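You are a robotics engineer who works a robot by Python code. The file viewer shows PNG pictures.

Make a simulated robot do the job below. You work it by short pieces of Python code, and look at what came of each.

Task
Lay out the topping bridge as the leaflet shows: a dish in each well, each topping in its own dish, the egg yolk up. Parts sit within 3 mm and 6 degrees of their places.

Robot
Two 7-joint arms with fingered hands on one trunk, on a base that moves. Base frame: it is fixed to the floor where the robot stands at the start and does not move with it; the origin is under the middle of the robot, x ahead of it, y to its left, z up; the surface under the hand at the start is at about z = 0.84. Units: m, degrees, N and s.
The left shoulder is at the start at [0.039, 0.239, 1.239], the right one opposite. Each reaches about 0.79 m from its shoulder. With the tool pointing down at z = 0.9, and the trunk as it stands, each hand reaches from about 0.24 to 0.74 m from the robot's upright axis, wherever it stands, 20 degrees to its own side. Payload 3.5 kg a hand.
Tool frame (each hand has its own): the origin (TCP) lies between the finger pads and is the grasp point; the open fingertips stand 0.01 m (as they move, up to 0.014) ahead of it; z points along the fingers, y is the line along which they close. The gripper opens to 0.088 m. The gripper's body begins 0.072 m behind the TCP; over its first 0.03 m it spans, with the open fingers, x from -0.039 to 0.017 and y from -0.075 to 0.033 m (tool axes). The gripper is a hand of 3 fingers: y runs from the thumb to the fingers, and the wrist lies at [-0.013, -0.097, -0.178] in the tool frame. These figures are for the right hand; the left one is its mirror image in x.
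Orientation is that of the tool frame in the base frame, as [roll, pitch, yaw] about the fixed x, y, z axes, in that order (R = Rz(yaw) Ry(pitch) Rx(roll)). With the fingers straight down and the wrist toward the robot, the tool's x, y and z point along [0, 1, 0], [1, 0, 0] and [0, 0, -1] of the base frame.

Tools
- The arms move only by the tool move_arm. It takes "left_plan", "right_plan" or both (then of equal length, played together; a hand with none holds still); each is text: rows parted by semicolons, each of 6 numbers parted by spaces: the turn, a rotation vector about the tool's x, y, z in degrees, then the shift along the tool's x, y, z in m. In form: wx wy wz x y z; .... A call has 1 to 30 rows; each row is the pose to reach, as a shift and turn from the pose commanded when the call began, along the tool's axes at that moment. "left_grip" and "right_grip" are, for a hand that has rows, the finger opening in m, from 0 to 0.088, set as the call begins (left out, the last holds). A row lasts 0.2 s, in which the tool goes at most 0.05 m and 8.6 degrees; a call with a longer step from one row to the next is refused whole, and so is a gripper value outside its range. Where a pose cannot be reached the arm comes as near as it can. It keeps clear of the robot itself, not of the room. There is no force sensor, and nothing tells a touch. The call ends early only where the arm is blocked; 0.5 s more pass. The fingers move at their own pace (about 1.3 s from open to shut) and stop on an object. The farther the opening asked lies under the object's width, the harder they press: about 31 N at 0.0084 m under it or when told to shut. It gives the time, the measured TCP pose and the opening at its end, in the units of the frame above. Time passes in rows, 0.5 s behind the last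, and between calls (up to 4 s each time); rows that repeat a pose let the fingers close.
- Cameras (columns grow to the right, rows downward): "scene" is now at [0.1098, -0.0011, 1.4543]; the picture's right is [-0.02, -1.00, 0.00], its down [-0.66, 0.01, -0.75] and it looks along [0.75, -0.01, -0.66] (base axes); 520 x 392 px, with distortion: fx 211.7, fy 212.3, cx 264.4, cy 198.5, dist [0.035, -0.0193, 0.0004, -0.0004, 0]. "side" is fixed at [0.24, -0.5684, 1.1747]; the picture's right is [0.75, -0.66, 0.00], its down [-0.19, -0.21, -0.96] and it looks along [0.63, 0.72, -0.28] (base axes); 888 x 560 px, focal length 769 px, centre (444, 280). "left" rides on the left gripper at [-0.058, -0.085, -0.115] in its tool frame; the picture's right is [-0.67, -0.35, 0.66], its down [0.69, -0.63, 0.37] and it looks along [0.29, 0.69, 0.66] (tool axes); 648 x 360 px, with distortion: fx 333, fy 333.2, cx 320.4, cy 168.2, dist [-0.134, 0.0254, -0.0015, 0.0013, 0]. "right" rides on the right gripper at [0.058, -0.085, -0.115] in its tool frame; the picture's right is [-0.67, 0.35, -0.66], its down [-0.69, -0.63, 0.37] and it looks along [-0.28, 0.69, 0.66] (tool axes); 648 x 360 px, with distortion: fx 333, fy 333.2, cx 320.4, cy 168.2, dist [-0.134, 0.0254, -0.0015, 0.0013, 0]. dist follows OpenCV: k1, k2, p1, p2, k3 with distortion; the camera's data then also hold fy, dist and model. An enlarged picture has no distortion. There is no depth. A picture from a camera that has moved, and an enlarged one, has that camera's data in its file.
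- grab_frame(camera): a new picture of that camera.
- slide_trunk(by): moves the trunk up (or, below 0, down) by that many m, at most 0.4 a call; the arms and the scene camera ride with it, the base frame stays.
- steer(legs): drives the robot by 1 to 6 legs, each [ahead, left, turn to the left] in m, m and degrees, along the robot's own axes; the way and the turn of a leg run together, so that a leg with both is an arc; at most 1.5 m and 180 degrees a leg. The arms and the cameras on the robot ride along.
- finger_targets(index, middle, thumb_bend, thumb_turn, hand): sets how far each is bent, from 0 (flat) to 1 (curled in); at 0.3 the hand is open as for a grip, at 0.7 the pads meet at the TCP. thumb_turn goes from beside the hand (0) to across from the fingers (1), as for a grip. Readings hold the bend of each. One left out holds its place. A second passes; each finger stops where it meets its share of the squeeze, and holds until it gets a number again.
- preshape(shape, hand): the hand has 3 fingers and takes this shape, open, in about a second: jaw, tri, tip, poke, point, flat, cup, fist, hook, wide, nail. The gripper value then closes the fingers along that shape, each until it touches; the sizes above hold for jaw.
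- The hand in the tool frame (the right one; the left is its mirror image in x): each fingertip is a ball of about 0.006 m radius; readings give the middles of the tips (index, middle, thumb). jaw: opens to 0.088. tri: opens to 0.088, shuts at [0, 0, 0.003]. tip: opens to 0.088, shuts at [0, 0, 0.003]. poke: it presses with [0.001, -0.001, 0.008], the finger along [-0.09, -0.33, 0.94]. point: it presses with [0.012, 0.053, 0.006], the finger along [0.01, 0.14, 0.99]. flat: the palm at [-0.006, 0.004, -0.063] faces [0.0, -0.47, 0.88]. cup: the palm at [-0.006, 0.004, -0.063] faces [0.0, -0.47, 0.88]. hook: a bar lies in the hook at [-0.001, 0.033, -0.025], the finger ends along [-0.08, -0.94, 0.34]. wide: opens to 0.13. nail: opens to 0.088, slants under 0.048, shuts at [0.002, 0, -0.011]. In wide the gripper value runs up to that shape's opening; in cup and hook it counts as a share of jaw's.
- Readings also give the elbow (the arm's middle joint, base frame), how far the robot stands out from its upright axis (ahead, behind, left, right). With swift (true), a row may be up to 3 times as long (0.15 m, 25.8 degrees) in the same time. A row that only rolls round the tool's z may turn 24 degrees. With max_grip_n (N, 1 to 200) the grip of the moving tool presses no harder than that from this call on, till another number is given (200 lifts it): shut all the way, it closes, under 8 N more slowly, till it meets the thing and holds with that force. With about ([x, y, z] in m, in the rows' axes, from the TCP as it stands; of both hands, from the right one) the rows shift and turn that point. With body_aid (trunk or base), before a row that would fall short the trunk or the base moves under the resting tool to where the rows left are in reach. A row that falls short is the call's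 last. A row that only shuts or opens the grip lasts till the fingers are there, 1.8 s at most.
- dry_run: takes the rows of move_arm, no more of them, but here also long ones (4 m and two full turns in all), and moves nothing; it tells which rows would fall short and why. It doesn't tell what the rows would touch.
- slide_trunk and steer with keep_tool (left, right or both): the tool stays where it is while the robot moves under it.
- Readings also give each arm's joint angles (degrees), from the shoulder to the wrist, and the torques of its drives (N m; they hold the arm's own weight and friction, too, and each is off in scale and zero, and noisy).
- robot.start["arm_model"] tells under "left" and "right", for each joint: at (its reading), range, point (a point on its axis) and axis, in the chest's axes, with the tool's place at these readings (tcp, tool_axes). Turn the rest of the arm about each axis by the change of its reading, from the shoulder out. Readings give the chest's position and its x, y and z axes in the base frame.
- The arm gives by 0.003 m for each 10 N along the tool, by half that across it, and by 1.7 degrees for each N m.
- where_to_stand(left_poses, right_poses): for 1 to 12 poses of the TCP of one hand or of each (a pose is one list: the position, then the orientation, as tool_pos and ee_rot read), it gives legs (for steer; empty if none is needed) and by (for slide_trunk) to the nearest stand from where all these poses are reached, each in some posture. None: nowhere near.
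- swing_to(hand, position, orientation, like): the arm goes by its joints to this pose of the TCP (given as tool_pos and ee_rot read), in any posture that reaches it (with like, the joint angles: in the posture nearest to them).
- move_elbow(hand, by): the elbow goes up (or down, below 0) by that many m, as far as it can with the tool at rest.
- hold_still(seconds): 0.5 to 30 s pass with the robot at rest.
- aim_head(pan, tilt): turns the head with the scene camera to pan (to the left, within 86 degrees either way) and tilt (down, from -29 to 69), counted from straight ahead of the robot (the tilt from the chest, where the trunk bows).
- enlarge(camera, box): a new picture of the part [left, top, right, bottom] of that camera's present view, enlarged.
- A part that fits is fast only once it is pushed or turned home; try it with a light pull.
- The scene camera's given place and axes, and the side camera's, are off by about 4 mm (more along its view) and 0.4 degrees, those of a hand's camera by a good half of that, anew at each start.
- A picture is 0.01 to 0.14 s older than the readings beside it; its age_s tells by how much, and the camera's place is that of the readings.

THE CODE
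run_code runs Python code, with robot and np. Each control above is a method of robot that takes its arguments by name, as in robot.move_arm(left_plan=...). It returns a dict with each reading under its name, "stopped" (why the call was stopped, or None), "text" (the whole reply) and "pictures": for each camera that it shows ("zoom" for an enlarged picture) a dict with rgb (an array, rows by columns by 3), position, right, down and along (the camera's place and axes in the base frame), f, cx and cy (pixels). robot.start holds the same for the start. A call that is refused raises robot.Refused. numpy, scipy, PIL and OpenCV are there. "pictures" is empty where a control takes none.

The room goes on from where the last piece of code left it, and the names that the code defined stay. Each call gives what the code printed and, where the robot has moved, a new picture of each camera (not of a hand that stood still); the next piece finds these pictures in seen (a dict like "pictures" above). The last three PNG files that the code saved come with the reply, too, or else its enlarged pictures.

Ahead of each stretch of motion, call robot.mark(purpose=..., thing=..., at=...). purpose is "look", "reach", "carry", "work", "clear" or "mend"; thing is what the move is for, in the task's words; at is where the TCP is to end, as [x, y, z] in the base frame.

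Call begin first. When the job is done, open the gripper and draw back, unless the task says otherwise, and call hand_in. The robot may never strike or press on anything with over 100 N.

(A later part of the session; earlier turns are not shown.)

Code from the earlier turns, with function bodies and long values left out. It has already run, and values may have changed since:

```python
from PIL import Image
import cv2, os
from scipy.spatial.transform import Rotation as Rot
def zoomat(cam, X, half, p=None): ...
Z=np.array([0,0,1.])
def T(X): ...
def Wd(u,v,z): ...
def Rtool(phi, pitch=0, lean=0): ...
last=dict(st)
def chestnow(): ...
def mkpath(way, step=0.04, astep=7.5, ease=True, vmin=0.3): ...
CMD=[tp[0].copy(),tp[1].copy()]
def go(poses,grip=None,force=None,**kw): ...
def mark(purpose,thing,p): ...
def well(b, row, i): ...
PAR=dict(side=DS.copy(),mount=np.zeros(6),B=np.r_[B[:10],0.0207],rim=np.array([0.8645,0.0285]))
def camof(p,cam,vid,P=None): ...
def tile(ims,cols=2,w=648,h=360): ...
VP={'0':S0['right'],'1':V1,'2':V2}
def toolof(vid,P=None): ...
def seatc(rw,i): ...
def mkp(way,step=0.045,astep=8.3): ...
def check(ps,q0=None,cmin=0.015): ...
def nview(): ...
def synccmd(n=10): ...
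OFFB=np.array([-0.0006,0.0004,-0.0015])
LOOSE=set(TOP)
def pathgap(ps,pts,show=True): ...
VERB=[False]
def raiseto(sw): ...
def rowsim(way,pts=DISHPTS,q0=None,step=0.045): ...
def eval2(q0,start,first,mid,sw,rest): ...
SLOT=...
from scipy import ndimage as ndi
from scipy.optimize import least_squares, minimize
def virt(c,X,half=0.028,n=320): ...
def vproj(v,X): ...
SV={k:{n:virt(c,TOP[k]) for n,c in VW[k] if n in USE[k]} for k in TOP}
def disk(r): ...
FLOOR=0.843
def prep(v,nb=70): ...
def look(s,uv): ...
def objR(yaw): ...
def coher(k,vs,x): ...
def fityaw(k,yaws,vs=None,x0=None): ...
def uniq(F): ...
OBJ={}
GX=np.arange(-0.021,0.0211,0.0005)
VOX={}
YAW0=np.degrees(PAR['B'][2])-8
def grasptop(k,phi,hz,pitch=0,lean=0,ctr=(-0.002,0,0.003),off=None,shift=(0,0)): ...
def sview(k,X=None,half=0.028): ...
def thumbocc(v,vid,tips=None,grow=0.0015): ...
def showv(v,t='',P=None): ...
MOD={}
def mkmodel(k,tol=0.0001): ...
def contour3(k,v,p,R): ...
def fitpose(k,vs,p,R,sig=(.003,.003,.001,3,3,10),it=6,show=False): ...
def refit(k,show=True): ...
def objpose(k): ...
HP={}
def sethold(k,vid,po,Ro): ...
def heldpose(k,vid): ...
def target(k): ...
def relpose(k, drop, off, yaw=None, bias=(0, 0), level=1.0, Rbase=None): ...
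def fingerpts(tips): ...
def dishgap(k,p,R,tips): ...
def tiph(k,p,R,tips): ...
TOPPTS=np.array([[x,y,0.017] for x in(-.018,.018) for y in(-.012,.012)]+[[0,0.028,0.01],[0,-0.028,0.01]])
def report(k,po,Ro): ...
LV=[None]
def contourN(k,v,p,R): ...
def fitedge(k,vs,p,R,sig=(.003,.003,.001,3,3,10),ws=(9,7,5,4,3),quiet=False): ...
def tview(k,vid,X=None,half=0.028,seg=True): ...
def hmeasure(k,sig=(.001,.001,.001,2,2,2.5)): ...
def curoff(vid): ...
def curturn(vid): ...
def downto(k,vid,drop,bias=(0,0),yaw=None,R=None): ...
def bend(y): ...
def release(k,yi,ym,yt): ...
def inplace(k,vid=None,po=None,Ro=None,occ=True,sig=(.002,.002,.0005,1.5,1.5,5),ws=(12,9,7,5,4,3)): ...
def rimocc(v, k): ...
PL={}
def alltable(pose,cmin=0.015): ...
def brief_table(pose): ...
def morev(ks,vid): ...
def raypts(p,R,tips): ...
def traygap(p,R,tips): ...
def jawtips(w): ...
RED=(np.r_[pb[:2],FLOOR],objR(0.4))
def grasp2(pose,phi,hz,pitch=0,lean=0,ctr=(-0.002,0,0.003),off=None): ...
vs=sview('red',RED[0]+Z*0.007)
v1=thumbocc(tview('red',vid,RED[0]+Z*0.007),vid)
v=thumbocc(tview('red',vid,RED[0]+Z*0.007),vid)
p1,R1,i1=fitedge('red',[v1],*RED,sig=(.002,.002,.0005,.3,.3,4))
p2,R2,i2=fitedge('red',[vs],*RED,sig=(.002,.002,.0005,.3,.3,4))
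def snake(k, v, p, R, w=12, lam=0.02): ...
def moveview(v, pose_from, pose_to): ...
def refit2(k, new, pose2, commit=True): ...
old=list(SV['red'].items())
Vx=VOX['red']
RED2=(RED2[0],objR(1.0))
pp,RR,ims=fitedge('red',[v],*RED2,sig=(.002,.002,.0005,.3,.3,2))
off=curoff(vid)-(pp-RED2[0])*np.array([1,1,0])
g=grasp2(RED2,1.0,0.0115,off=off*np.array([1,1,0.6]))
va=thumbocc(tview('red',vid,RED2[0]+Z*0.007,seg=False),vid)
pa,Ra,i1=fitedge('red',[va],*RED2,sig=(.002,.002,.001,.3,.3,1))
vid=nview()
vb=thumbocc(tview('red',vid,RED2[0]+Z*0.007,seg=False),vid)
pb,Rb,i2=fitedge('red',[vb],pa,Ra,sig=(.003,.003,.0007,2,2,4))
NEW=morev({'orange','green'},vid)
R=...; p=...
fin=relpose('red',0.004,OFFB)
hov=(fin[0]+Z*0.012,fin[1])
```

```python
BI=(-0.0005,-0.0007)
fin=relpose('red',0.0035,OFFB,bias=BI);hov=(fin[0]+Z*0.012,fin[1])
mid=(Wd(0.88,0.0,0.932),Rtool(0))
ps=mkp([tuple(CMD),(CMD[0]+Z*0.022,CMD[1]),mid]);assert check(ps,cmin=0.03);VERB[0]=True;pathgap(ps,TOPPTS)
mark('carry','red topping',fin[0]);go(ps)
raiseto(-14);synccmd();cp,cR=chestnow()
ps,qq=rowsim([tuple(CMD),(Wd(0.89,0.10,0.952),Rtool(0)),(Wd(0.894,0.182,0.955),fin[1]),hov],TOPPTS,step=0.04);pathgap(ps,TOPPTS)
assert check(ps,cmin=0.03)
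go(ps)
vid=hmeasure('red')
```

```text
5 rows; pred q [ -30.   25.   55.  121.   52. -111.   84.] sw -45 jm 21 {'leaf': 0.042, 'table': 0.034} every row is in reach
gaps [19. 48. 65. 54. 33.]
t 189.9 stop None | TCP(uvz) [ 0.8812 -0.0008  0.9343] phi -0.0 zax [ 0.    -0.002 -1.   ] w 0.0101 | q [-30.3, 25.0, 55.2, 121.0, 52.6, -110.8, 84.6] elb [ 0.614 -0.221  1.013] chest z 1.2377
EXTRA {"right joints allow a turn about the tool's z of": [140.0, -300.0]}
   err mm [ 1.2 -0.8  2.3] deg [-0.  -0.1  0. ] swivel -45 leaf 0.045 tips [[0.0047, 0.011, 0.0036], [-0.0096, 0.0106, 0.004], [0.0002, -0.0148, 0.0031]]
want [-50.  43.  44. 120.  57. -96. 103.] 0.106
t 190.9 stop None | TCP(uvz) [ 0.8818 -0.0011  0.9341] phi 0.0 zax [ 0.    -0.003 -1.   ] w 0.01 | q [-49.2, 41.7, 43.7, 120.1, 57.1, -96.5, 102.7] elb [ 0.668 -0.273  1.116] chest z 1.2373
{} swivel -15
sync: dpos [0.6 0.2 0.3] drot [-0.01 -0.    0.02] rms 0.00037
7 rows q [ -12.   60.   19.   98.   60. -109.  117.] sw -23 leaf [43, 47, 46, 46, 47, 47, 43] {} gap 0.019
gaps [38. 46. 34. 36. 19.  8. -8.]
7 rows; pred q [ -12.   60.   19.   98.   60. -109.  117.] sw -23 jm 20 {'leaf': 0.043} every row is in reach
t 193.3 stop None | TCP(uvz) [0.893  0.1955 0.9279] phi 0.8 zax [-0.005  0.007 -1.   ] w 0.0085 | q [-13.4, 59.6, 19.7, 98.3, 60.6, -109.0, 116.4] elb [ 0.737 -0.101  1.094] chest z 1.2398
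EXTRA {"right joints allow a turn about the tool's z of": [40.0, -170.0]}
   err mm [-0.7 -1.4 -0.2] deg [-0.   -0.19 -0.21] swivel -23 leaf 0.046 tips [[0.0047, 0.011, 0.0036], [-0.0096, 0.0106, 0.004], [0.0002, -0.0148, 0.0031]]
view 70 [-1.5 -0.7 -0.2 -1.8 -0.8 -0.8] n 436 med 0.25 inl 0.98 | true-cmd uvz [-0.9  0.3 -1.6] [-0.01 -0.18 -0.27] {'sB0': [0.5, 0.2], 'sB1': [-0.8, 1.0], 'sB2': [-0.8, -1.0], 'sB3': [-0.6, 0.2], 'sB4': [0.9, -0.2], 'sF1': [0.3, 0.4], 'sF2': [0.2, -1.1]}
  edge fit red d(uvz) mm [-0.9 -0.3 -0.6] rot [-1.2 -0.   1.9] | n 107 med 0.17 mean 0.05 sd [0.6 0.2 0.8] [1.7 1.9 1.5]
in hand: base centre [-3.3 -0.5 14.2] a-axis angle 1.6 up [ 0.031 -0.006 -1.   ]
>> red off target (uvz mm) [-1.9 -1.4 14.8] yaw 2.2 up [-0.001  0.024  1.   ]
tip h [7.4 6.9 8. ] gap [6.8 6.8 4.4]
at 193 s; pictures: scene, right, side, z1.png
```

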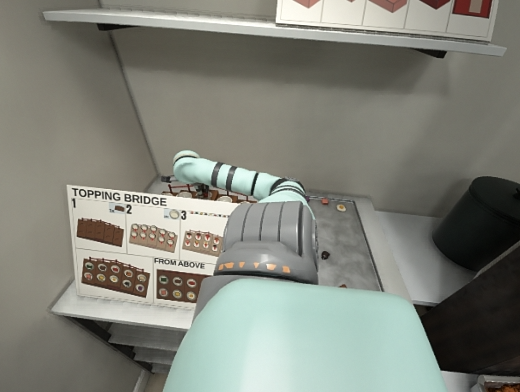

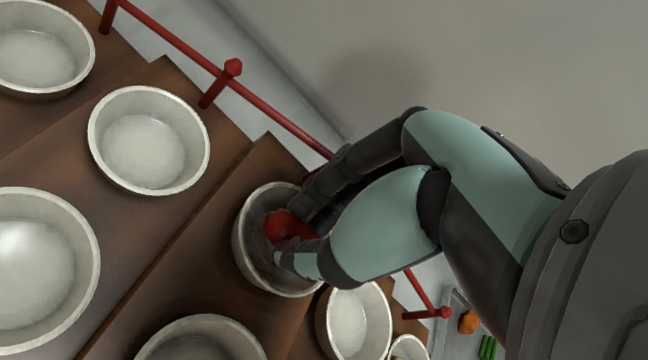

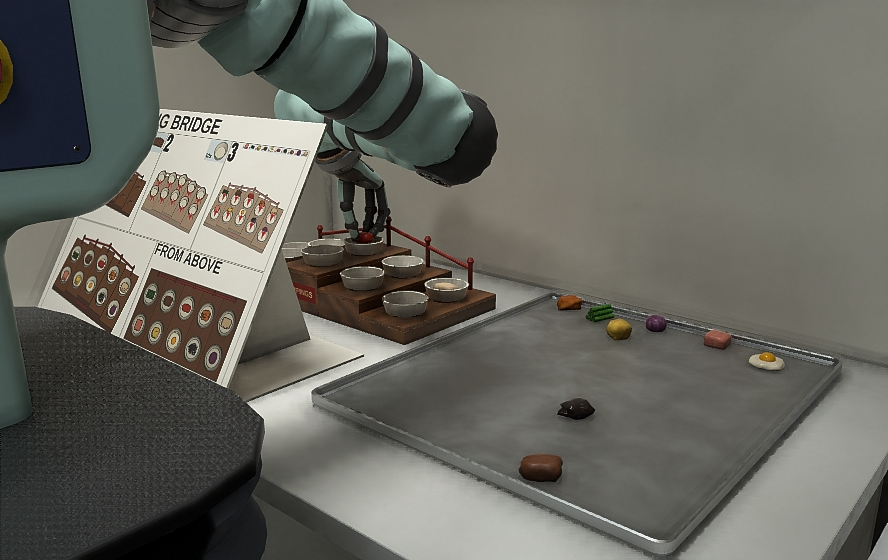

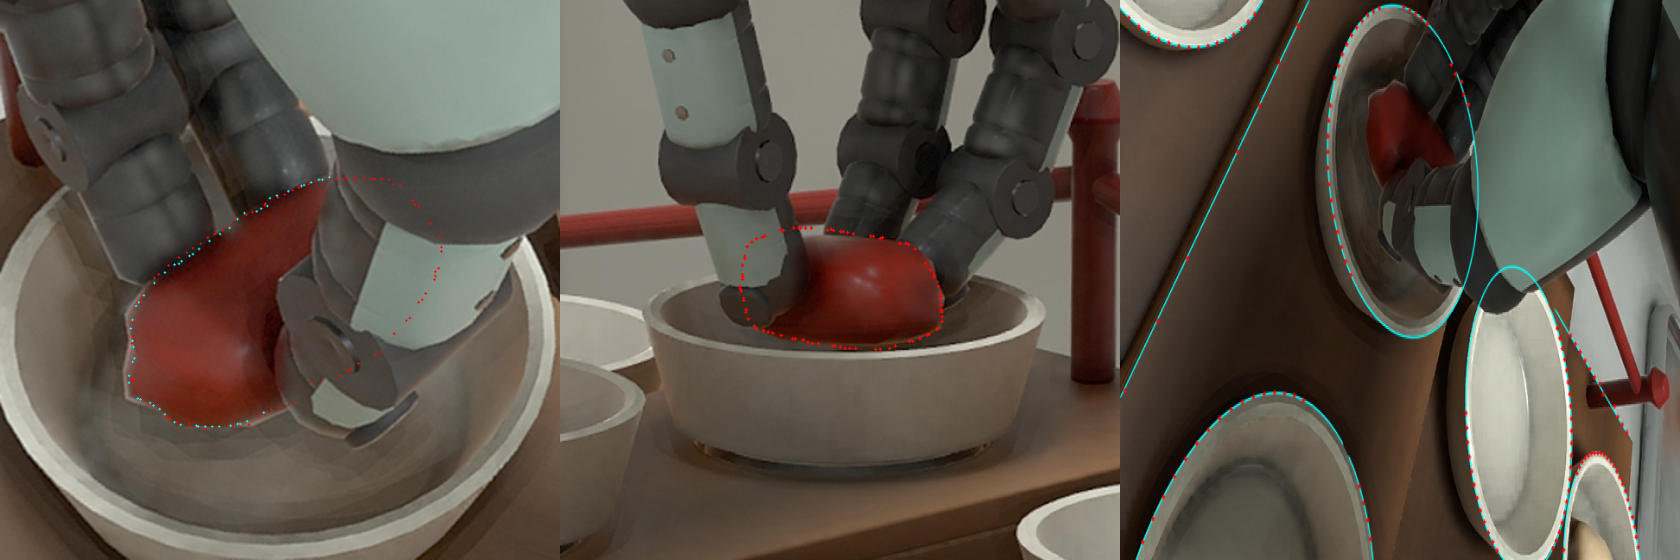

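```python
print(last['right_bend'])
Rm_=Rot.from_rotvec([0,0,np.radians(0.9)]).as_matrix();HP['red']=(HP['red'][0]+np.array([0.0002,0,0]),Rot.from_rotvec([0,np.radians(0.8),0]).as_matrix()@Rm_@HP['red'][1]);a=HP['red'][1][:,0];print(np.degrees(np.arctan2(a[0],a[1])),HP['red'][1][:,2])
for drop in(0.002,0.003):
    p,R=relpose('red',drop,np.zeros(3),bias=(-0.0006,-0.0008))
    print(drop,'tip h',tiph('red',p,R,last['right_fingertips']),'held',dishgap('red',p,R,last['right_fingertips']),'open',dishgap('red',p,R,jawtips(0.0175)))
downto('red',vid,0.0025,bias=(-0.0006,-0.0008))
vid=hmeasure('red',sig=(.001,.001,.0007,1.5,1.5,1.5))
p,R=toolof(vid);print(dishgap('red',p,R,jawtips(0.0175)))
```

```text
[0.65, 0.65, 0.66, 1.0]
0.6853479870150551 [ 0.01707531 -0.00565681 -0.9998382 ]
0.002 tip h [-5.4 -6.  -4.8] held [2.3 2.8 1.1] open [-1.2 -0.6  1. ]
0.003 tip h [-4.4 -5.  -3.8] held [2.6 3.1 1.4] open [-0.9 -0.3  1.3]
3 rows; pred q [ -12.   58.   18.   96.   58. -107.  117.] sw -23 jm 47 {'leaf': 0.041} every row is in reach
t 194.3 stop None | TCP(uvz) [0.8944 0.1969 0.9177] phi -0.6 zax [-0.008  0.023 -1.   ] w 0.0085 | q [-12.7, 58.5, 18.6, 96.9, 58.6, -107.4, 117.0] elb [ 0.735 -0.097  1.09 ] chest z 1.2395
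EXTRA {"right joints allow a turn about the tool's z of": [50.0, -170.0]}
   err mm [-0.4 -0.4  1.9] deg [ 0.16  0.14 -0.07] swivel -23 leaf 0.043 tips [[0.0047, 0.011, 0.0036], [-0.0096, 0.0106, 0.004], [-0.0001, -0.0127, 0.0035]]
view 71 [-0.7 -2.  -0.1 -0.   0.5  1.2] n 352 med 0.23 inl 0.96 | true-cmd uvz [-1.8  1.2 -0. ] [ 0.11  0.08 -0.13] {'sB1': [-0.8, 1.0], 'sB2': [-0.8, -0.9], 'sB3': [-0.5, 0.4], 'sB4': [0.9, -0.1], 'sF1': [0.4, 0.5], 'sF2': [0.3, -0.9]}
  edge fit red d(uvz) mm [-0. -0. -0.] rot [-0.4 -0.2  0.4] | n 104 med 0.17 mean 0.01 sd [0.5 0.2 0.6] [1.3 1.5 1.1]
in hand: base centre [-3.2 -0.5 14.2] a-axis angle 1.1 up [ 0.024 -0.008 -1.   ]
>> red off target (uvz mm) [-1.7  0.2  4. ] yaw 0.3 up [-0.001  0.002  1.   ]
tip h [-3.3 -4.  -3.1] gap [3.1 4.5 2.6]
[-0.3  1.1  0.5]
at 194 s; pictures: scene, right, side, z1.png
```

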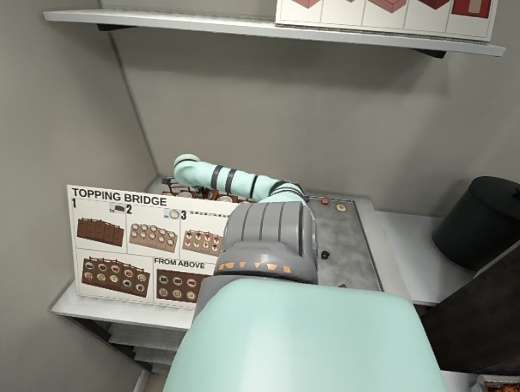

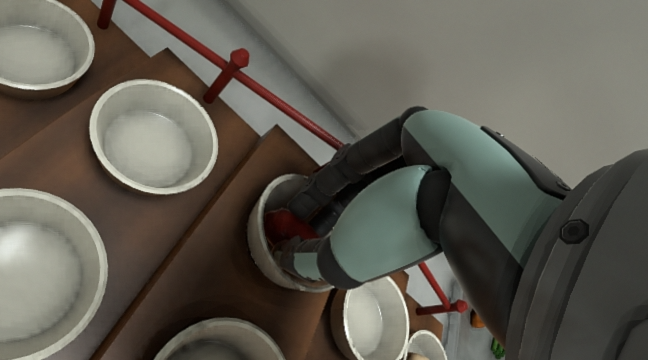

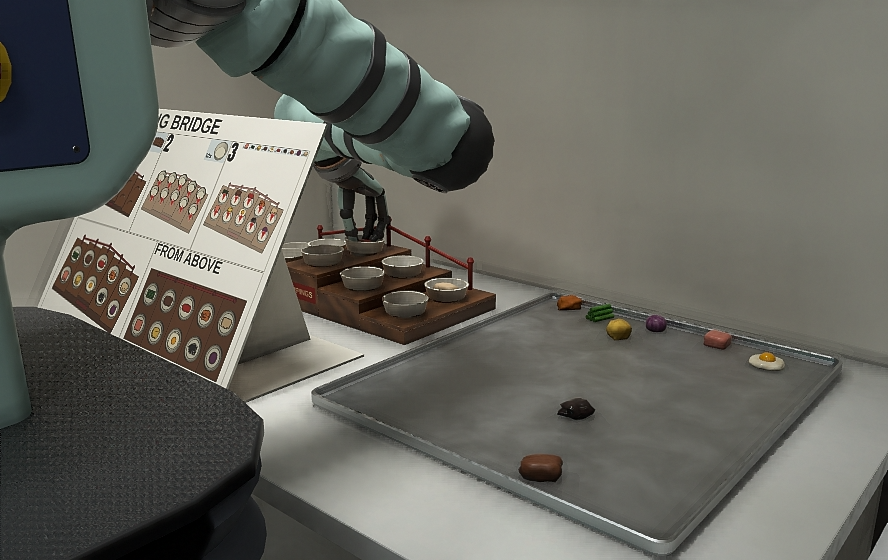

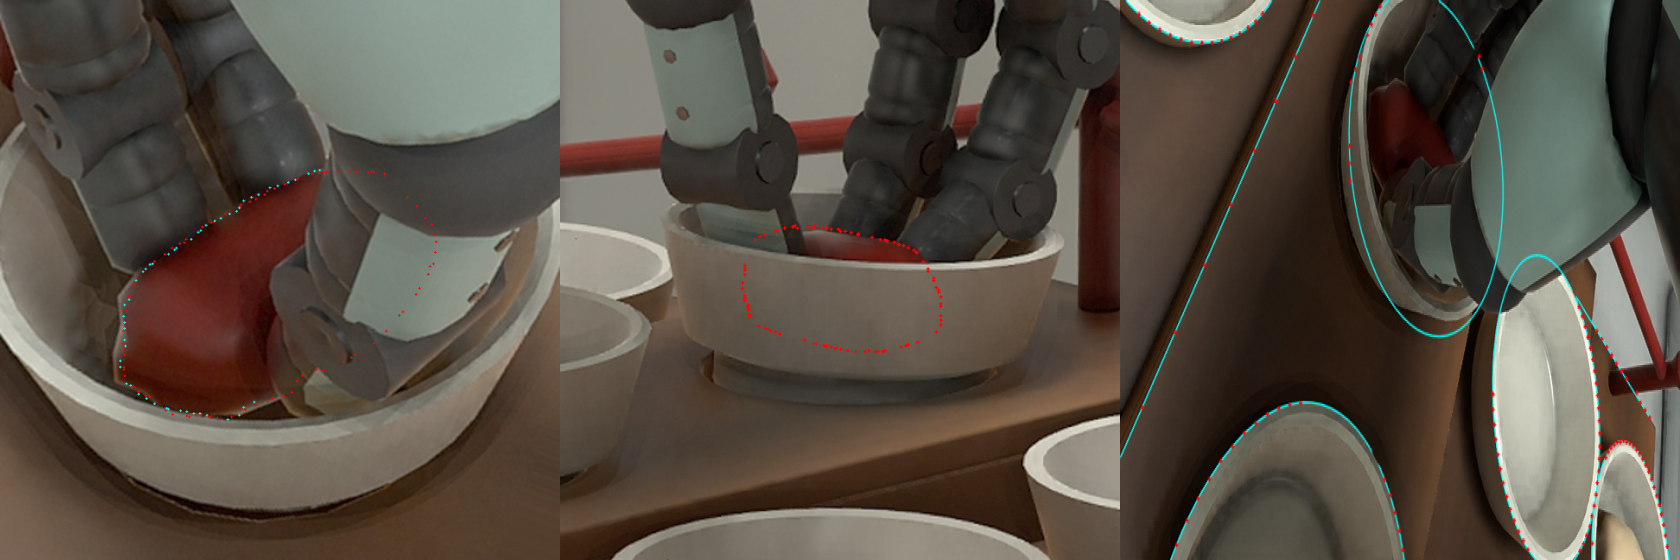

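```python
SAVE1=(LV[0],vid,camof(zoomat('side',seatc('B',2),0.046),'side',None))
mark('mend','dish tipped by a finger',CMD[0]+Z*0.004)
go([(CMD[0]+Z*0.002,CMD[1]),(CMD[0]+Z*0.004,CMD[1])])
vid=hmeasure('red',sig=(.001,.001,.0007,1.5,1.5,1.5))
p,R=toolof(vid)
zs=camof(zoomat('side',p+Z*0.005,0.045),'side',None);vv=virt(zs,p+Z*0.005,0.04,800);im=np.clip(255*(vv['rgb']/255.)**0.55,0,255).astype(np.uint8).copy()
for t in np.array([[0.005,0.0113,0.0035],[-0.009,0.0113,0.0035],[0,-0.012,0.003]]):
    c=vproj(vv,p+R@t);cv2.circle(im,tuple(np.round(c).astype(int)),60,(0,255,255),1)
a=np.radians(np.arange(0,361,5))
for q in vproj(vv,seatc('B',2)+0.029*np.c_[np.cos(a),np.sin(a),0*a]): cv2.circle(im,tuple(np.round(q).astype(int)),1,(255,0,0),-1)
print('view dir in tool',(R.T@vv['along']).round(2),'right',(R.T@vv['right']).round(2),'down',(R.T@vv['down']).round(2));Image.fromarray(im).save('z2.png')
```

```text
t 195.1 stop None | TCP(uvz) [0.8948 0.1964 0.9204] phi -0.6 zax [-0.009  0.021 -1.   ] w 0.0085 | q [-12.7, 58.6, 19.0, 97.2, 59.2, -108.0, 117.2] elb [ 0.736 -0.098  1.091] chest z 1.2393
EXTRA {"right joints allow a turn about the tool's z of": [40.0, -170.0]}
   err mm [-0.  -0.9  0.6] deg [ 0.16  0.04 -0.06] swivel -24 leaf 0.044 tips [[0.0047, 0.011, 0.0036], [-0.0096, 0.0106, 0.004], [0.0002, -0.0137, 0.0039]]
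view 72 [-2.2 -0.4 -0.1 -0.6  0.2 -1.5] n 368 med 0.2 inl 0.96 | true-cmd uvz [-1.1  1.2 -1.5] [ 0.21  0.05 -0.1 ] {'sB0': [0.6, 0.3], 'sB1': [-0.7, 1.0], 'sB2': [-0.9, -0.4], 'sB3': [-0.5, 0.5], 'sB4': [0.9, 0.0], 'sF1': [0.5, 0.5], 'sF2': [0.4, -1.0]}
  edge fit red d(uvz) mm [-0.  -0.1 -0. ] rot [-0.6 -0.3  0.6] | n 105 med 0.14 mean 0.02 sd [0.5 0.2 0.6] [1.3 1.5 1.1]
in hand: base centre [-3.4 -0.5 14.2] a-axis angle 1.7 up [ 0.033 -0.014 -0.999]
>> red off target (uvz mm) [-1.  -0.2  6.4] yaw 0.9 up [-0.004  0.012  1.   ]
tip h [-0.9 -1.6 -1. ] gap [3.4 4.2 3. ]
view dir in tool [0.72 0.66 0.23] right [-0.67  0.74 -0.02] down [-0.19 -0.14  0.97]
at 195 s; pictures: scene, side, z1.png, z2.png
```

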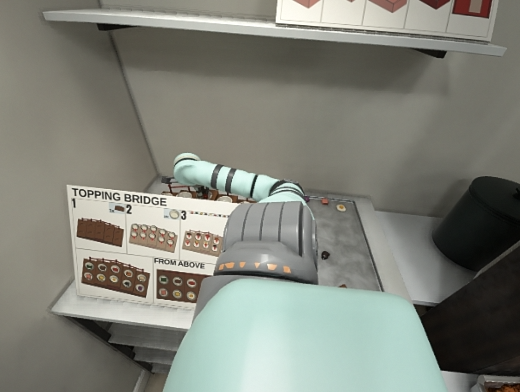

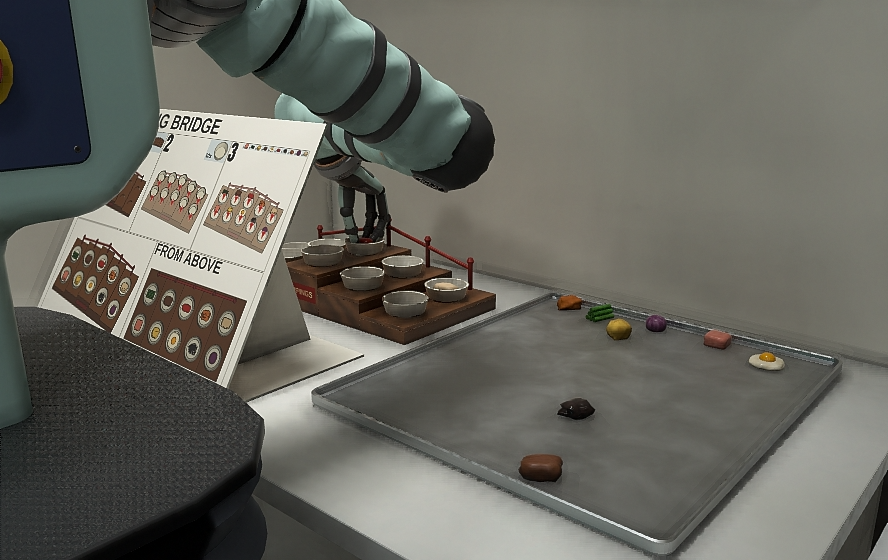

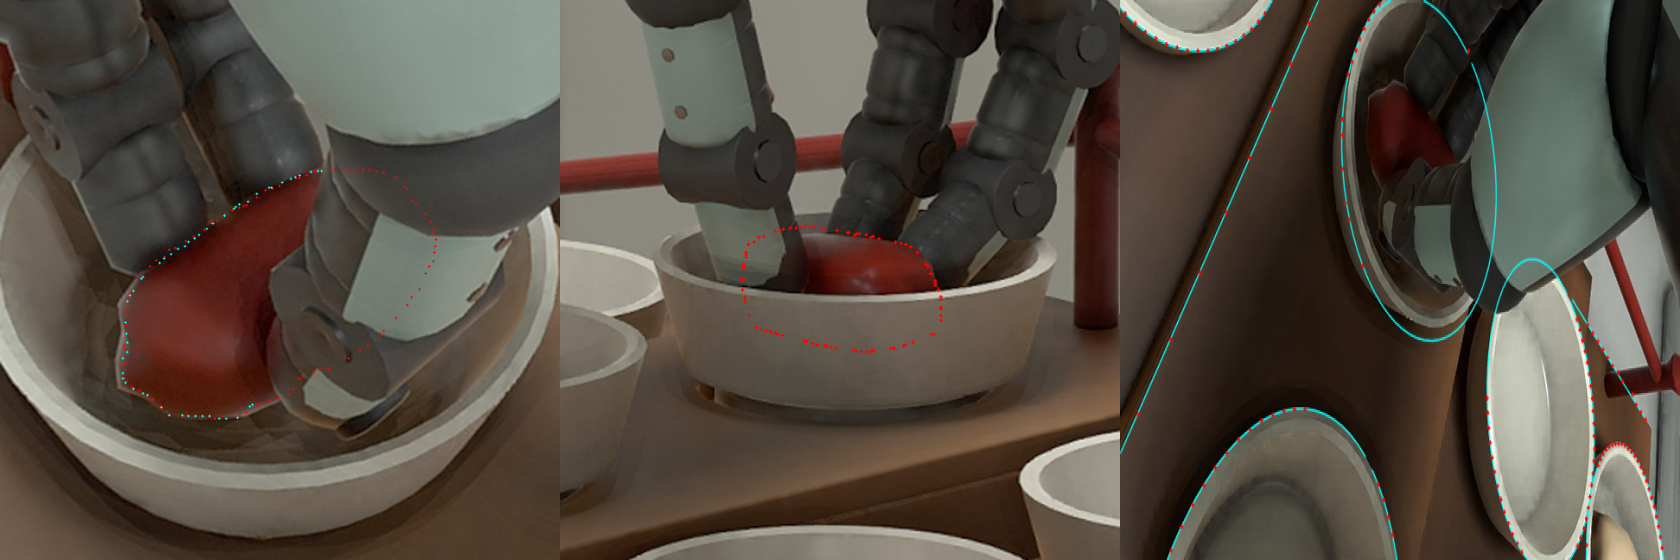

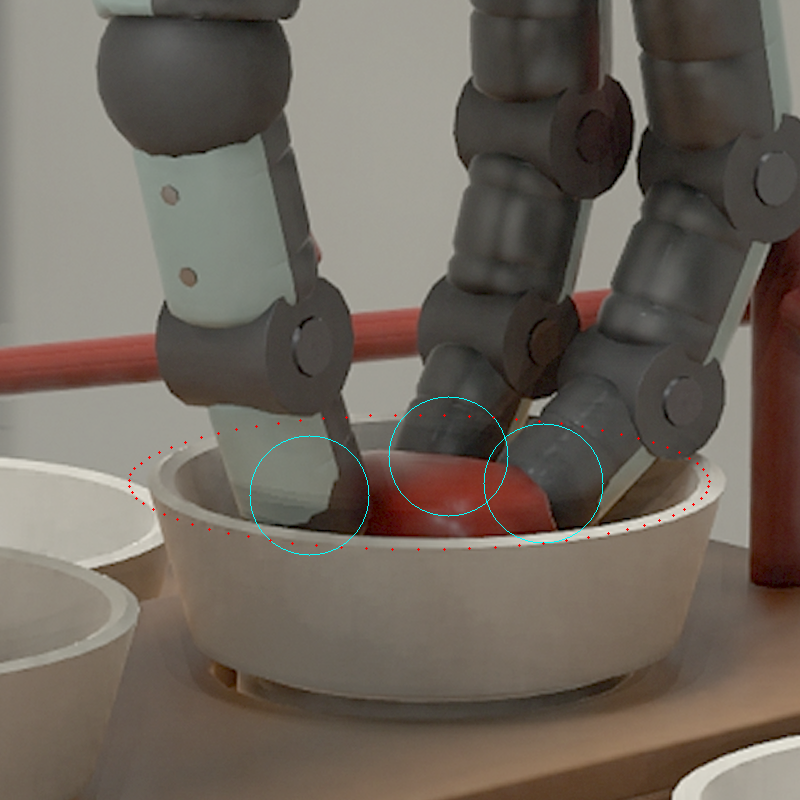

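```python
mark('clear','red topping',CMD[0]+Z*0.03)
p1=CMD[0]+Wd(0.0005,0,0.0003)
go([(p1,CMD[1])],grip=0.0185)
vid,ims=inplace('red',po=target('red'),Ro=objR(YAW0),sig=(.003,.003,.0005,1.5,1.5,5),ws=(16,12,9,7,5,4,3))
def sideview(k,X=None,half=0.04,n=640,model=True):
    c=seatc(*SLOT[k]);X=c if X is None else X;vv=virt(camof(zoomat('side',X,half*1.12),'side',None),X,half,n);im=np.clip(255*(vv['rgb']/255.)**0.6,0,255).astype(np.uint8).copy()
    a=np.radians(np.arange(0,361,5))
    for q in vproj(vv,c+0.029*np.c_[np.cos(a),np.sin(a),0*a]): cv2.circle(im,tuple(np.round(q).astype(int)),1,(0,255,255),-1)
    if model and k in PL:
        for q in contourN(k,virt(camof(zoomat('side',X,half*1.12),'side',None),X,half,320),*PL[k])[1][::2]: cv2.circle(im,tuple(np.round((q+.5)*n/320-.5).astype(int)),1,(255,0,0),-1)
    return im
tile(ims+[sideview('red')],2,640,640).save('z1.png')
```

```text
t 196.4 stop None | TCP(uvz) [0.895  0.1975 0.9203] phi -0.5 zax [-0.009  0.021 -1.   ] w 0.0175 | q [-12.7, 58.7, 19.0, 97.0, 59.2, -107.9, 117.0] elb [ 0.737 -0.098  1.089] chest z 1.2393
EXTRA {"right joints allow a turn about the tool's z of": [50.0, -170.0]}
   err mm [-0.4  0.2  0.2] deg [ 0.16  0.04 -0.16] swivel -23 leaf 0.044 tips [[0.005, 0.0141, 0.0045], [-0.0094, 0.0148, 0.0033], [0.0, -0.0169, 0.0022]]
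view 73 [-1.1 -0.3 -0.3 -1.   0.  -0.5] n 377 med 0.2 inl 0.95 | true-cmd uvz [-0.7  1.4 -1.2] [ 0.23  0.06 -0.13] {'sB0': [0.7, 0.4], 'sB1': [-0.6, 1.0], 'sB2': [-1.2, -0.1], 'sB3': [-0.4, 0.5], 'sB4': [0.9, 0.1], 'sF1': [0.6, 0.5], 'sF2': [0.5, -1.0]}
  edge fit red d(uvz) mm [1.  0.8 0. ] rot [-0.2  0.2  6.7] | n 111 med 0.22 mean -0.03 sd [0.4 0.3 0.5] [1.4 1.5 1.6]
>> red off target (uvz mm) [1.1 0.6 0. ] yaw 6.7 up [0.003 0.004 1.   ]
at 196 s; pictures: scene, right, side, z1.png
```

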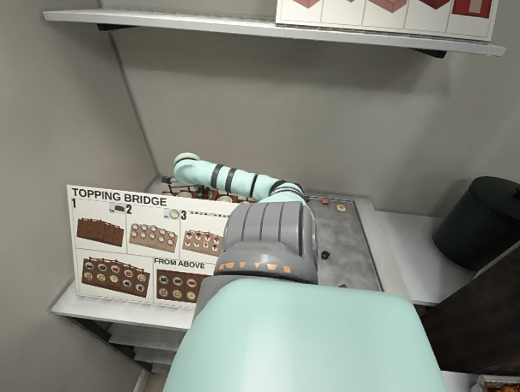

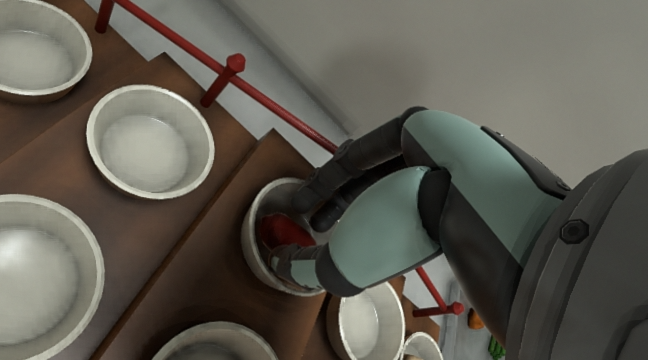

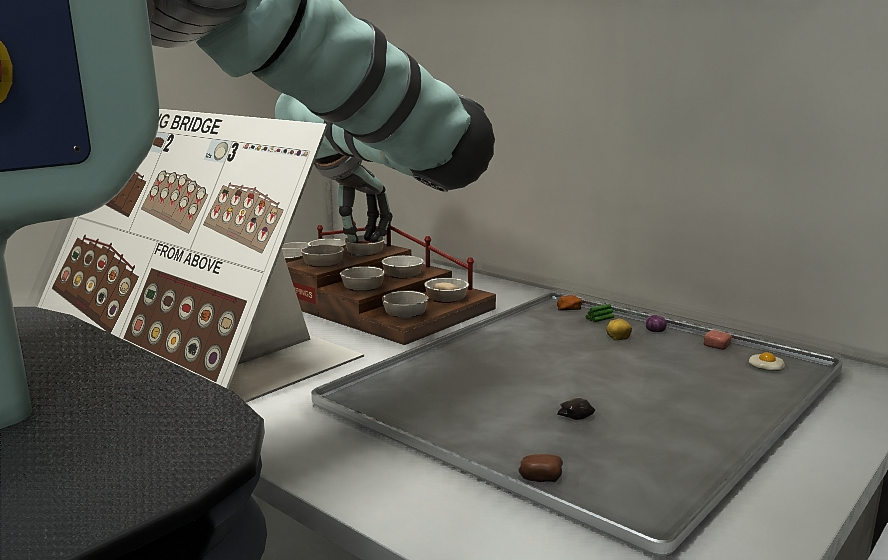

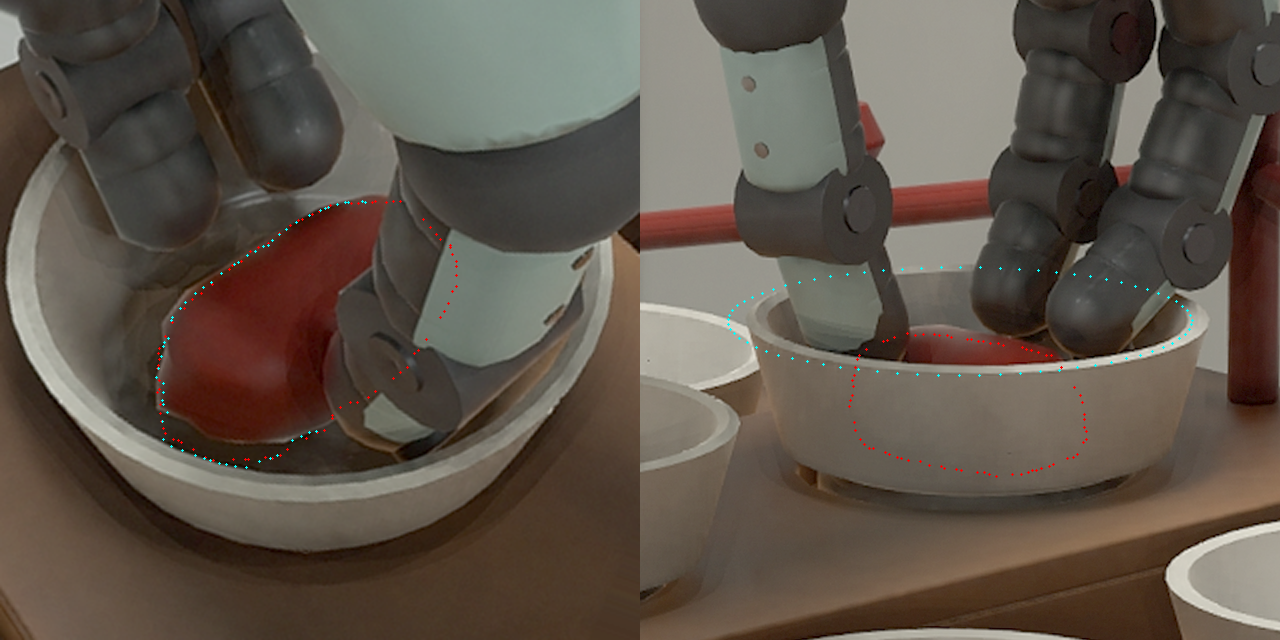

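```python
up=(CMD[0]+Z*0.028+Wd(-0.002,0,0),Rtool(0))
ps=[(CMD[0]+Z*0.005+Wd(-0.001,0,0),CMD[1]),(CMD[0]+Z*0.018+Wd(-0.001,0,0),CMD[1]),up];assert check(ps)
go(ps)
vid,ims=inplace('red',po=target('red')+Wd(0.002,0,0),Ro=objR(YAW0),sig=(.003,.003,.0005,1.5,1.5,5),ws=(12,9,7,5,4,3))
tile(ims+[sideview('red')],2,640,640).save('z1.png')
```

```text
3 rows; pred q [ -12.   61.   20.   99.   64. -114.  119.] sw -24 jm 45 {'leaf': 0.041} every row is in reach
t 197.4 stop None | TCP(uvz) [0.8931 0.1961 0.9477] phi -0.0 zax [ 0.002 -0.    -1.   ] w 0.0184 | q [-12.8, 60.6, 21.3, 99.8, 63.8, -114.1, 118.6] elb [ 0.743 -0.097  1.102] chest z 1.2393
EXTRA {"right joints allow a turn about the tool's z of": [30.0, -180.0]}
   err mm [-0.3 -1.2 -0.4] deg [-0.1 -0.   0. ] swivel -24 leaf 0.044 tips [[0.005, 0.0141, 0.0045], [-0.0093, 0.0166, 0.0028], [0.0003, -0.0159, 0.0036]]
view 74 [-0.3 -0.8  0.4  0.4 -1.1  0.4] n 493 med 0.2 inl 0.93 | true-cmd uvz [-1.1  0.5 -2. ] [-0.05 -0.   -0.02] {'sB0': [0.8, 0.3], 'sB1': [-0.7, 1.0], 'sB2': [-1.1, 0.0], 'sB3': [-0.4, 0.4], 'sB4': [0.9, 0.0], 'sF1': [0.6, 0.6], 'sF2': [0.4, -0.9]}
  edge fit red d(uvz) mm [-1.  -1.3 -0.2] rot [-0.1 -0.2  0.6] | n 119 med 0.19 mean 0.09 sd [0.3 0.2 0.5] [1.5 1.5 1.6]
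>> red off target (uvz mm) [ 1.  -1.4 -0.2] yaw 0.6 up [-0.004  0.001  1.   ]
at 197 s; pictures: scene, right, side, z1.png
```

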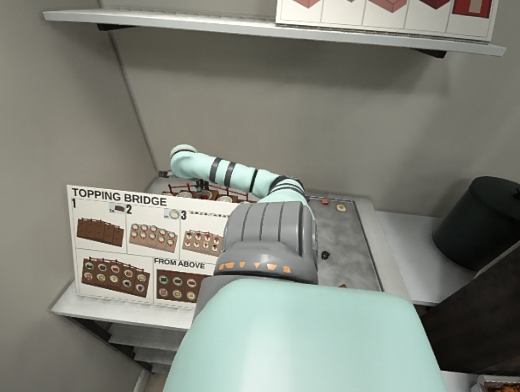

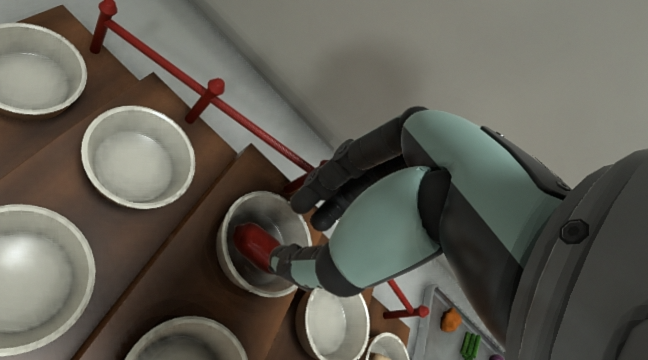

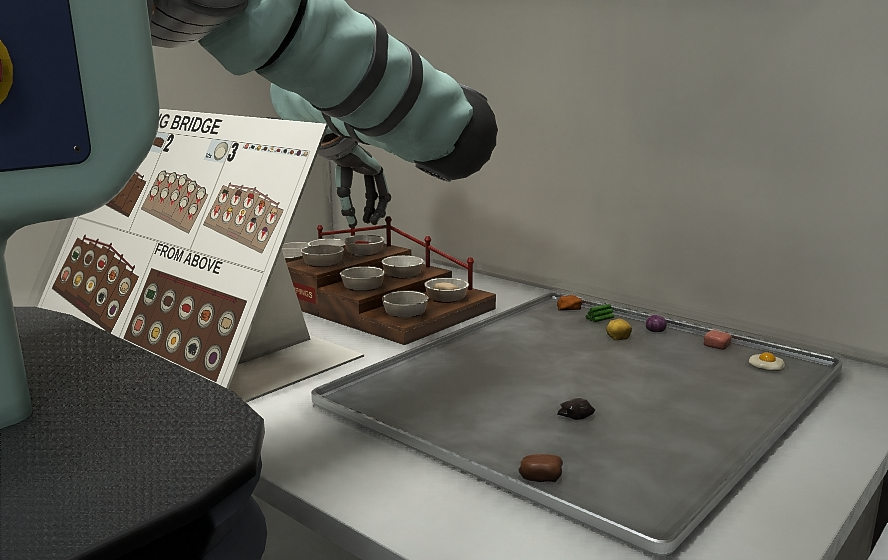

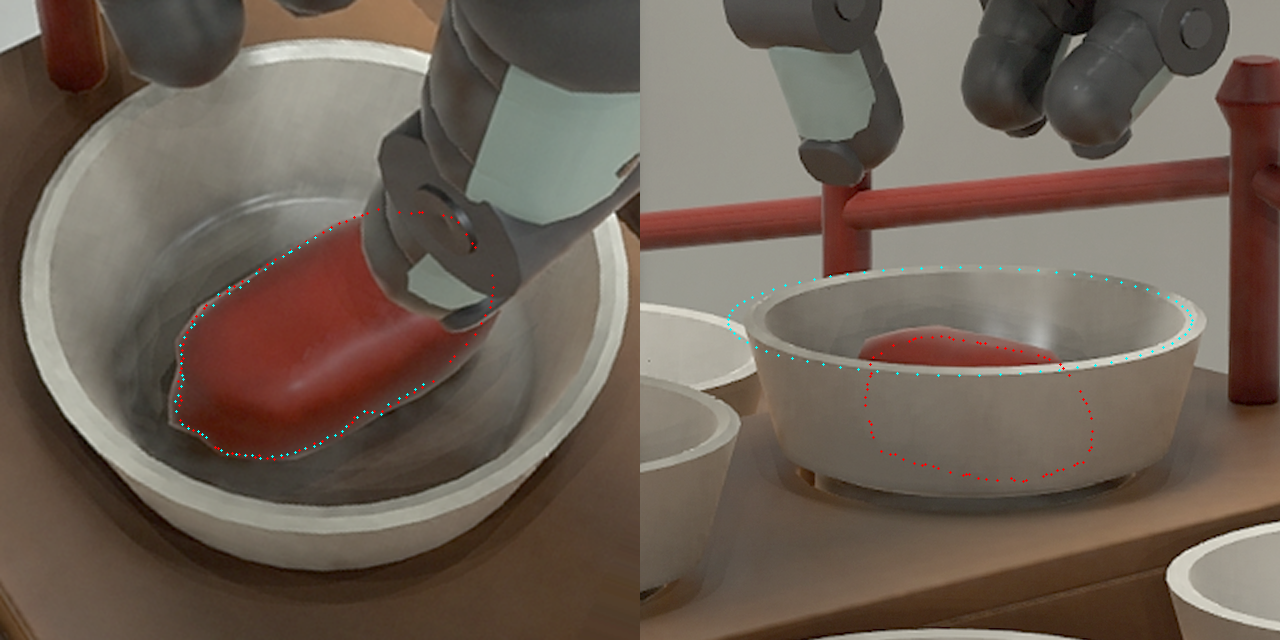

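```python
def fitdish(rw,i,vs,c0=None,ws=(10,7,4,3),sig=(.003,.003,.002,4,4),show=True):
    c0=seatc(rw,i) if c0 is None else c0;sig=np.r_[sig[:3],np.radians(sig[3:])];x=np.zeros(5);a=np.radians(np.arange(0,360,4));E=np.c_[np.cos(a),np.sin(a),0*a]
    def ring(x,r): return c0+x[:3]+r*E@Rot.from_rotvec([x[3],x[4],0]).as_matrix().T
    for v in vs: v['lg']=np.log(cv2.GaussianBlur(v['rgb'].astype(np.float32).mean(2),(0,0),0.8)+12)
    for w in ws:
        O=[]
        for v in vs:
            for r,sg in((0.029,-1),(0.0263,1)):
                uv=vproj(v,ring(x,r));tg=np.roll(uv,-1,0)-np.roll(uv,1,0);N=np.c_[tg[:,1],-tg[:,0]];N/=np.linalg.norm(N,axis=1)[:,None]
                if ((uv-uv.mean(0))*N).sum()<0:N=-N
                t=np.arange(-w-1,w+1.01,0.25);pr=look(v['lg'],uv[:,None,:]+t[None,:,None]*N[:,None,:]);gm=(pr[:,8:]-pr[:,:-8])*sg;tt=t[4:-4];b=(gm*np.exp(-0.5*(tt/w)**2)).argmax(1)
                q=np.round(uv).astype(int).clip(0,v['ok'].shape[0]-1);ok=(gm[np.arange(len(b)),b]>0.05)&v['ok'][q[:,1],q[:,0]]&~ndi.binary_dilation(v.get('uh',np.zeros_like(v['ok'])),iterations=2)[q[:,1],q[:,0]]
                O.append((v,r,ok,(uv+tt[b][:,None]*N)[ok],N[ok]))
        def raw(x): return np.concatenate([((vproj(v,ring(x,r))[ok]-e)*N).sum(1)*np.linalg.norm(v['position']-c0)/v['f'] for v,r,ok,e,N in O])
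        def res(z):
            r=raw((z-10)*sig)/0.0002;s=max(1,w/3);return np.r_[np.sign(r)*s*np.sqrt(np.log1p((r/s)**2))*0.4,z-10]
        f=least_squares(res,x/sig+10,diff_step=0.001,max_nfev=15);x=(f.x-10)*sig
    r=raw(x);c=c0+x[:3];up=Rot.from_rotvec([x[3],x[4],0]).apply(Z);sd=np.sqrt(np.diag(np.linalg.inv(f.jac.T@f.jac)))*sig
    if show: print('dish',rw,i,'rim centre - seat (uvz mm)',(T(c-well(PAR['B'],rw,i)-Z*PAR['seat'][0])*1e3).round(1),'tilt deg',np.degrees(T(up)[:2]).round(1),'n',len(r),'med %.2f'%(np.median(abs(r))*1e3),'sd',(sd[:3]*1e3).round(1),np.degrees(sd[3:]).round(1))
    ims=[]
    for v in vs:
        o=np.clip(255*(v['rgb']/255.)**0.7,0,255).astype(np.uint8).copy()
        for rr in(0.029,0.0263):
            for q in vproj(v,ring(x,rr)): cv2.circle(o,tuple(np.round(q).astype(int)),1,(255,0,0),-1)
        ims.append(o)
    return c,up,ims
def dviews(rw,i,vid,side=True,hand=True,occ=True):
    c=seatc(rw,i);out=[]
    if hand:
        v=virt(camof(zoomat('right',c,0.045,VP[vid]),'right',vid),c,0.036,480);v['X']=c
        if occ: v['uh']=thumbocc(dict(v),vid)['u']
        out.append(v)
    if side: v=virt(camof(zoomat('side',c,0.04),'side',None),c,0.036,480);v['X']=c;out.append(v)
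    return out
ims=[]
for w in(('B',2),('F',2),('B',3),('B',1)):
    c,up,im=fitdish(*w,dviews(*w,vid,side=w!=('B',1)));ims+=im
    if w==('B',2): CB2=c
tile(ims,4,480,480).save('z1.png')
```

```text
dish B 2 rim centre - seat (uvz mm) [ 1.  -0.3 -0.2] tilt deg [ 0.1 -0. ] n 276 med 0.06 sd [0.1 0.1 0.1] [0.1 0.1]
dish F 2 rim centre - seat (uvz mm) [ 0.5 -0.8 -0.2] tilt deg [0.  0.1] n 221 med 0.04 sd [0.1 0.1 0.1] [0.2 0.2]
dish B 3 rim centre - seat (uvz mm) [-0.3  0.5 -0.1] tilt deg [-0. -0.] n 254 med 0.06 sd [0.1 0.1 0.1] [0.1 0.1]
dish B 1 rim centre - seat (uvz mm) [-0.5  1.3 -0.3] tilt deg [-0.1  0.1] n 180 med 0.03 sd [0.2 0.1 0.4] [0.4 0.4]
at 197 s; pictures: z1.png
```

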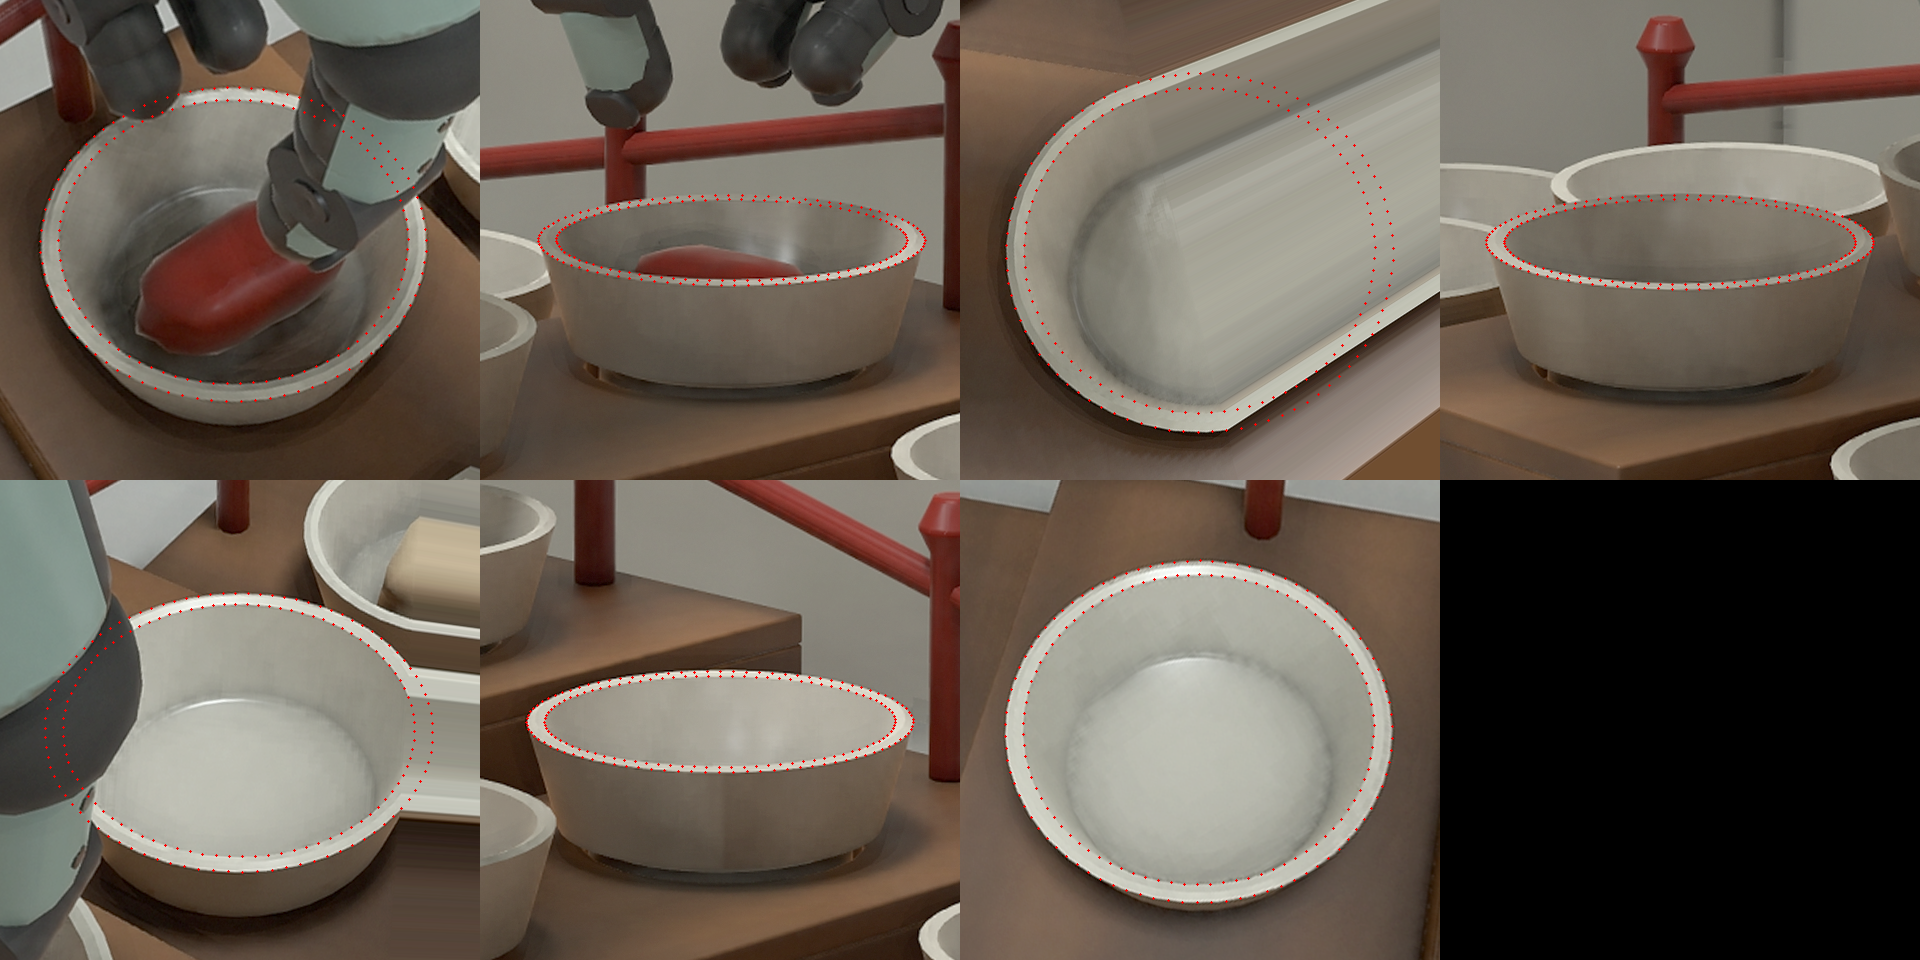

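```python
PAR['sB2']=CB2[:2].copy()
vh=LV[0];c=seatc('B',2);vs=sview('red',c-Z*0.01,0.032);vs['u']=np.zeros((320,320),bool);rimocc(vs,'red')
po,Ro,ims=fitedge('red',[vh,vs],*PL['red'],sig=(.002,.002,.002,1,1,4),ws=(7,5,4,3));report('red',po,Ro);PL['red']=(po,Ro)
def fingerpts(tips,which=(0,1,2)):
    P=[]
    for j,t in zip(which,tips):
        s=np.sign(t[1]);y=abs(t[1]);sl=np.radians([29,np.interp(y,[.011,.0225],[59,50]),28][j]);Ln=[0.0135,0.0155,0.0165][j]
        d=np.array([0,-s*np.sin(sl),np.cos(sl)]);nb=np.array([0,s*np.cos(sl),np.sin(sl)]);ex=np.array([1,0,0]);Q=[]
        for a in np.radians(np.arange(0,360,20)):
            Q.append(t+nb*0.0078+d*0.001+0.0042*(np.cos(a)*d+np.sin(a)*ex))
            for l in np.linspace(0,Ln,7): Q.append(t-d*l+0.006*(np.cos(a)*nb+np.sin(a)*ex))
            for e in(35,65): Q.append(t+0.006*(np.cos(np.radians(e))*(np.cos(a)*nb+np.sin(a)*ex)+np.sin(np.radians(e))*d))
            for x in(-0.0075,-0.004,0,0.004,0.0075): Q.append(t-d*Ln+ex*x+0.0062*(np.cos(a)*nb+np.sin(a)*d))
        P.append(Q)
    return np.array(P)
def dishgap(k,p,R,tips,which=(0,1,2)):
    c=seatc(*SLOT[k]);X=p+fingerpts(np.array(tips),which)@R.T-c;r=np.hypot(X[...,0],X[...,1]);z=X[...,2]
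    g=np.where(z<0,np.maximum(np.maximum(0.0263+0.26*z-r,z),r-0.029-0.26*z),np.hypot(np.maximum(0,np.maximum(0.0263-r,r-0.029)),z));return (g.min(1)*1e3).round(1)
for v_,tp in(('71',0.0113),('72',0.0113),('73',0.0153)): print(v_,dishgap('red',*toolof(v_),[[.005,tp,.0035],[-.009,tp,.0035],[0,-tp,.003]]))
NEW=morev(LOOSE,vid);tile(ims,2,640,640).save('z1.png')
```

```text
edge fit red d(uvz) mm [ 0.   0.  -0.1] rot [-0.   0.   0.3] | n 170 med 0.23 mean 0.06 sd [0.2 0.2 0.2] [0.9 1.  1.4]
>> red off target (uvz mm) [-0.1 -1.2 -0.3] yaw 0.9 up [-0.004  0.001  1.   ]
71 [ 4.2 -1.2  2.7]
72 [4.8 0.6 4. ]
73 [0.8 0.3 1.1]
at 197 s; pictures: z2.png, z1.png
```

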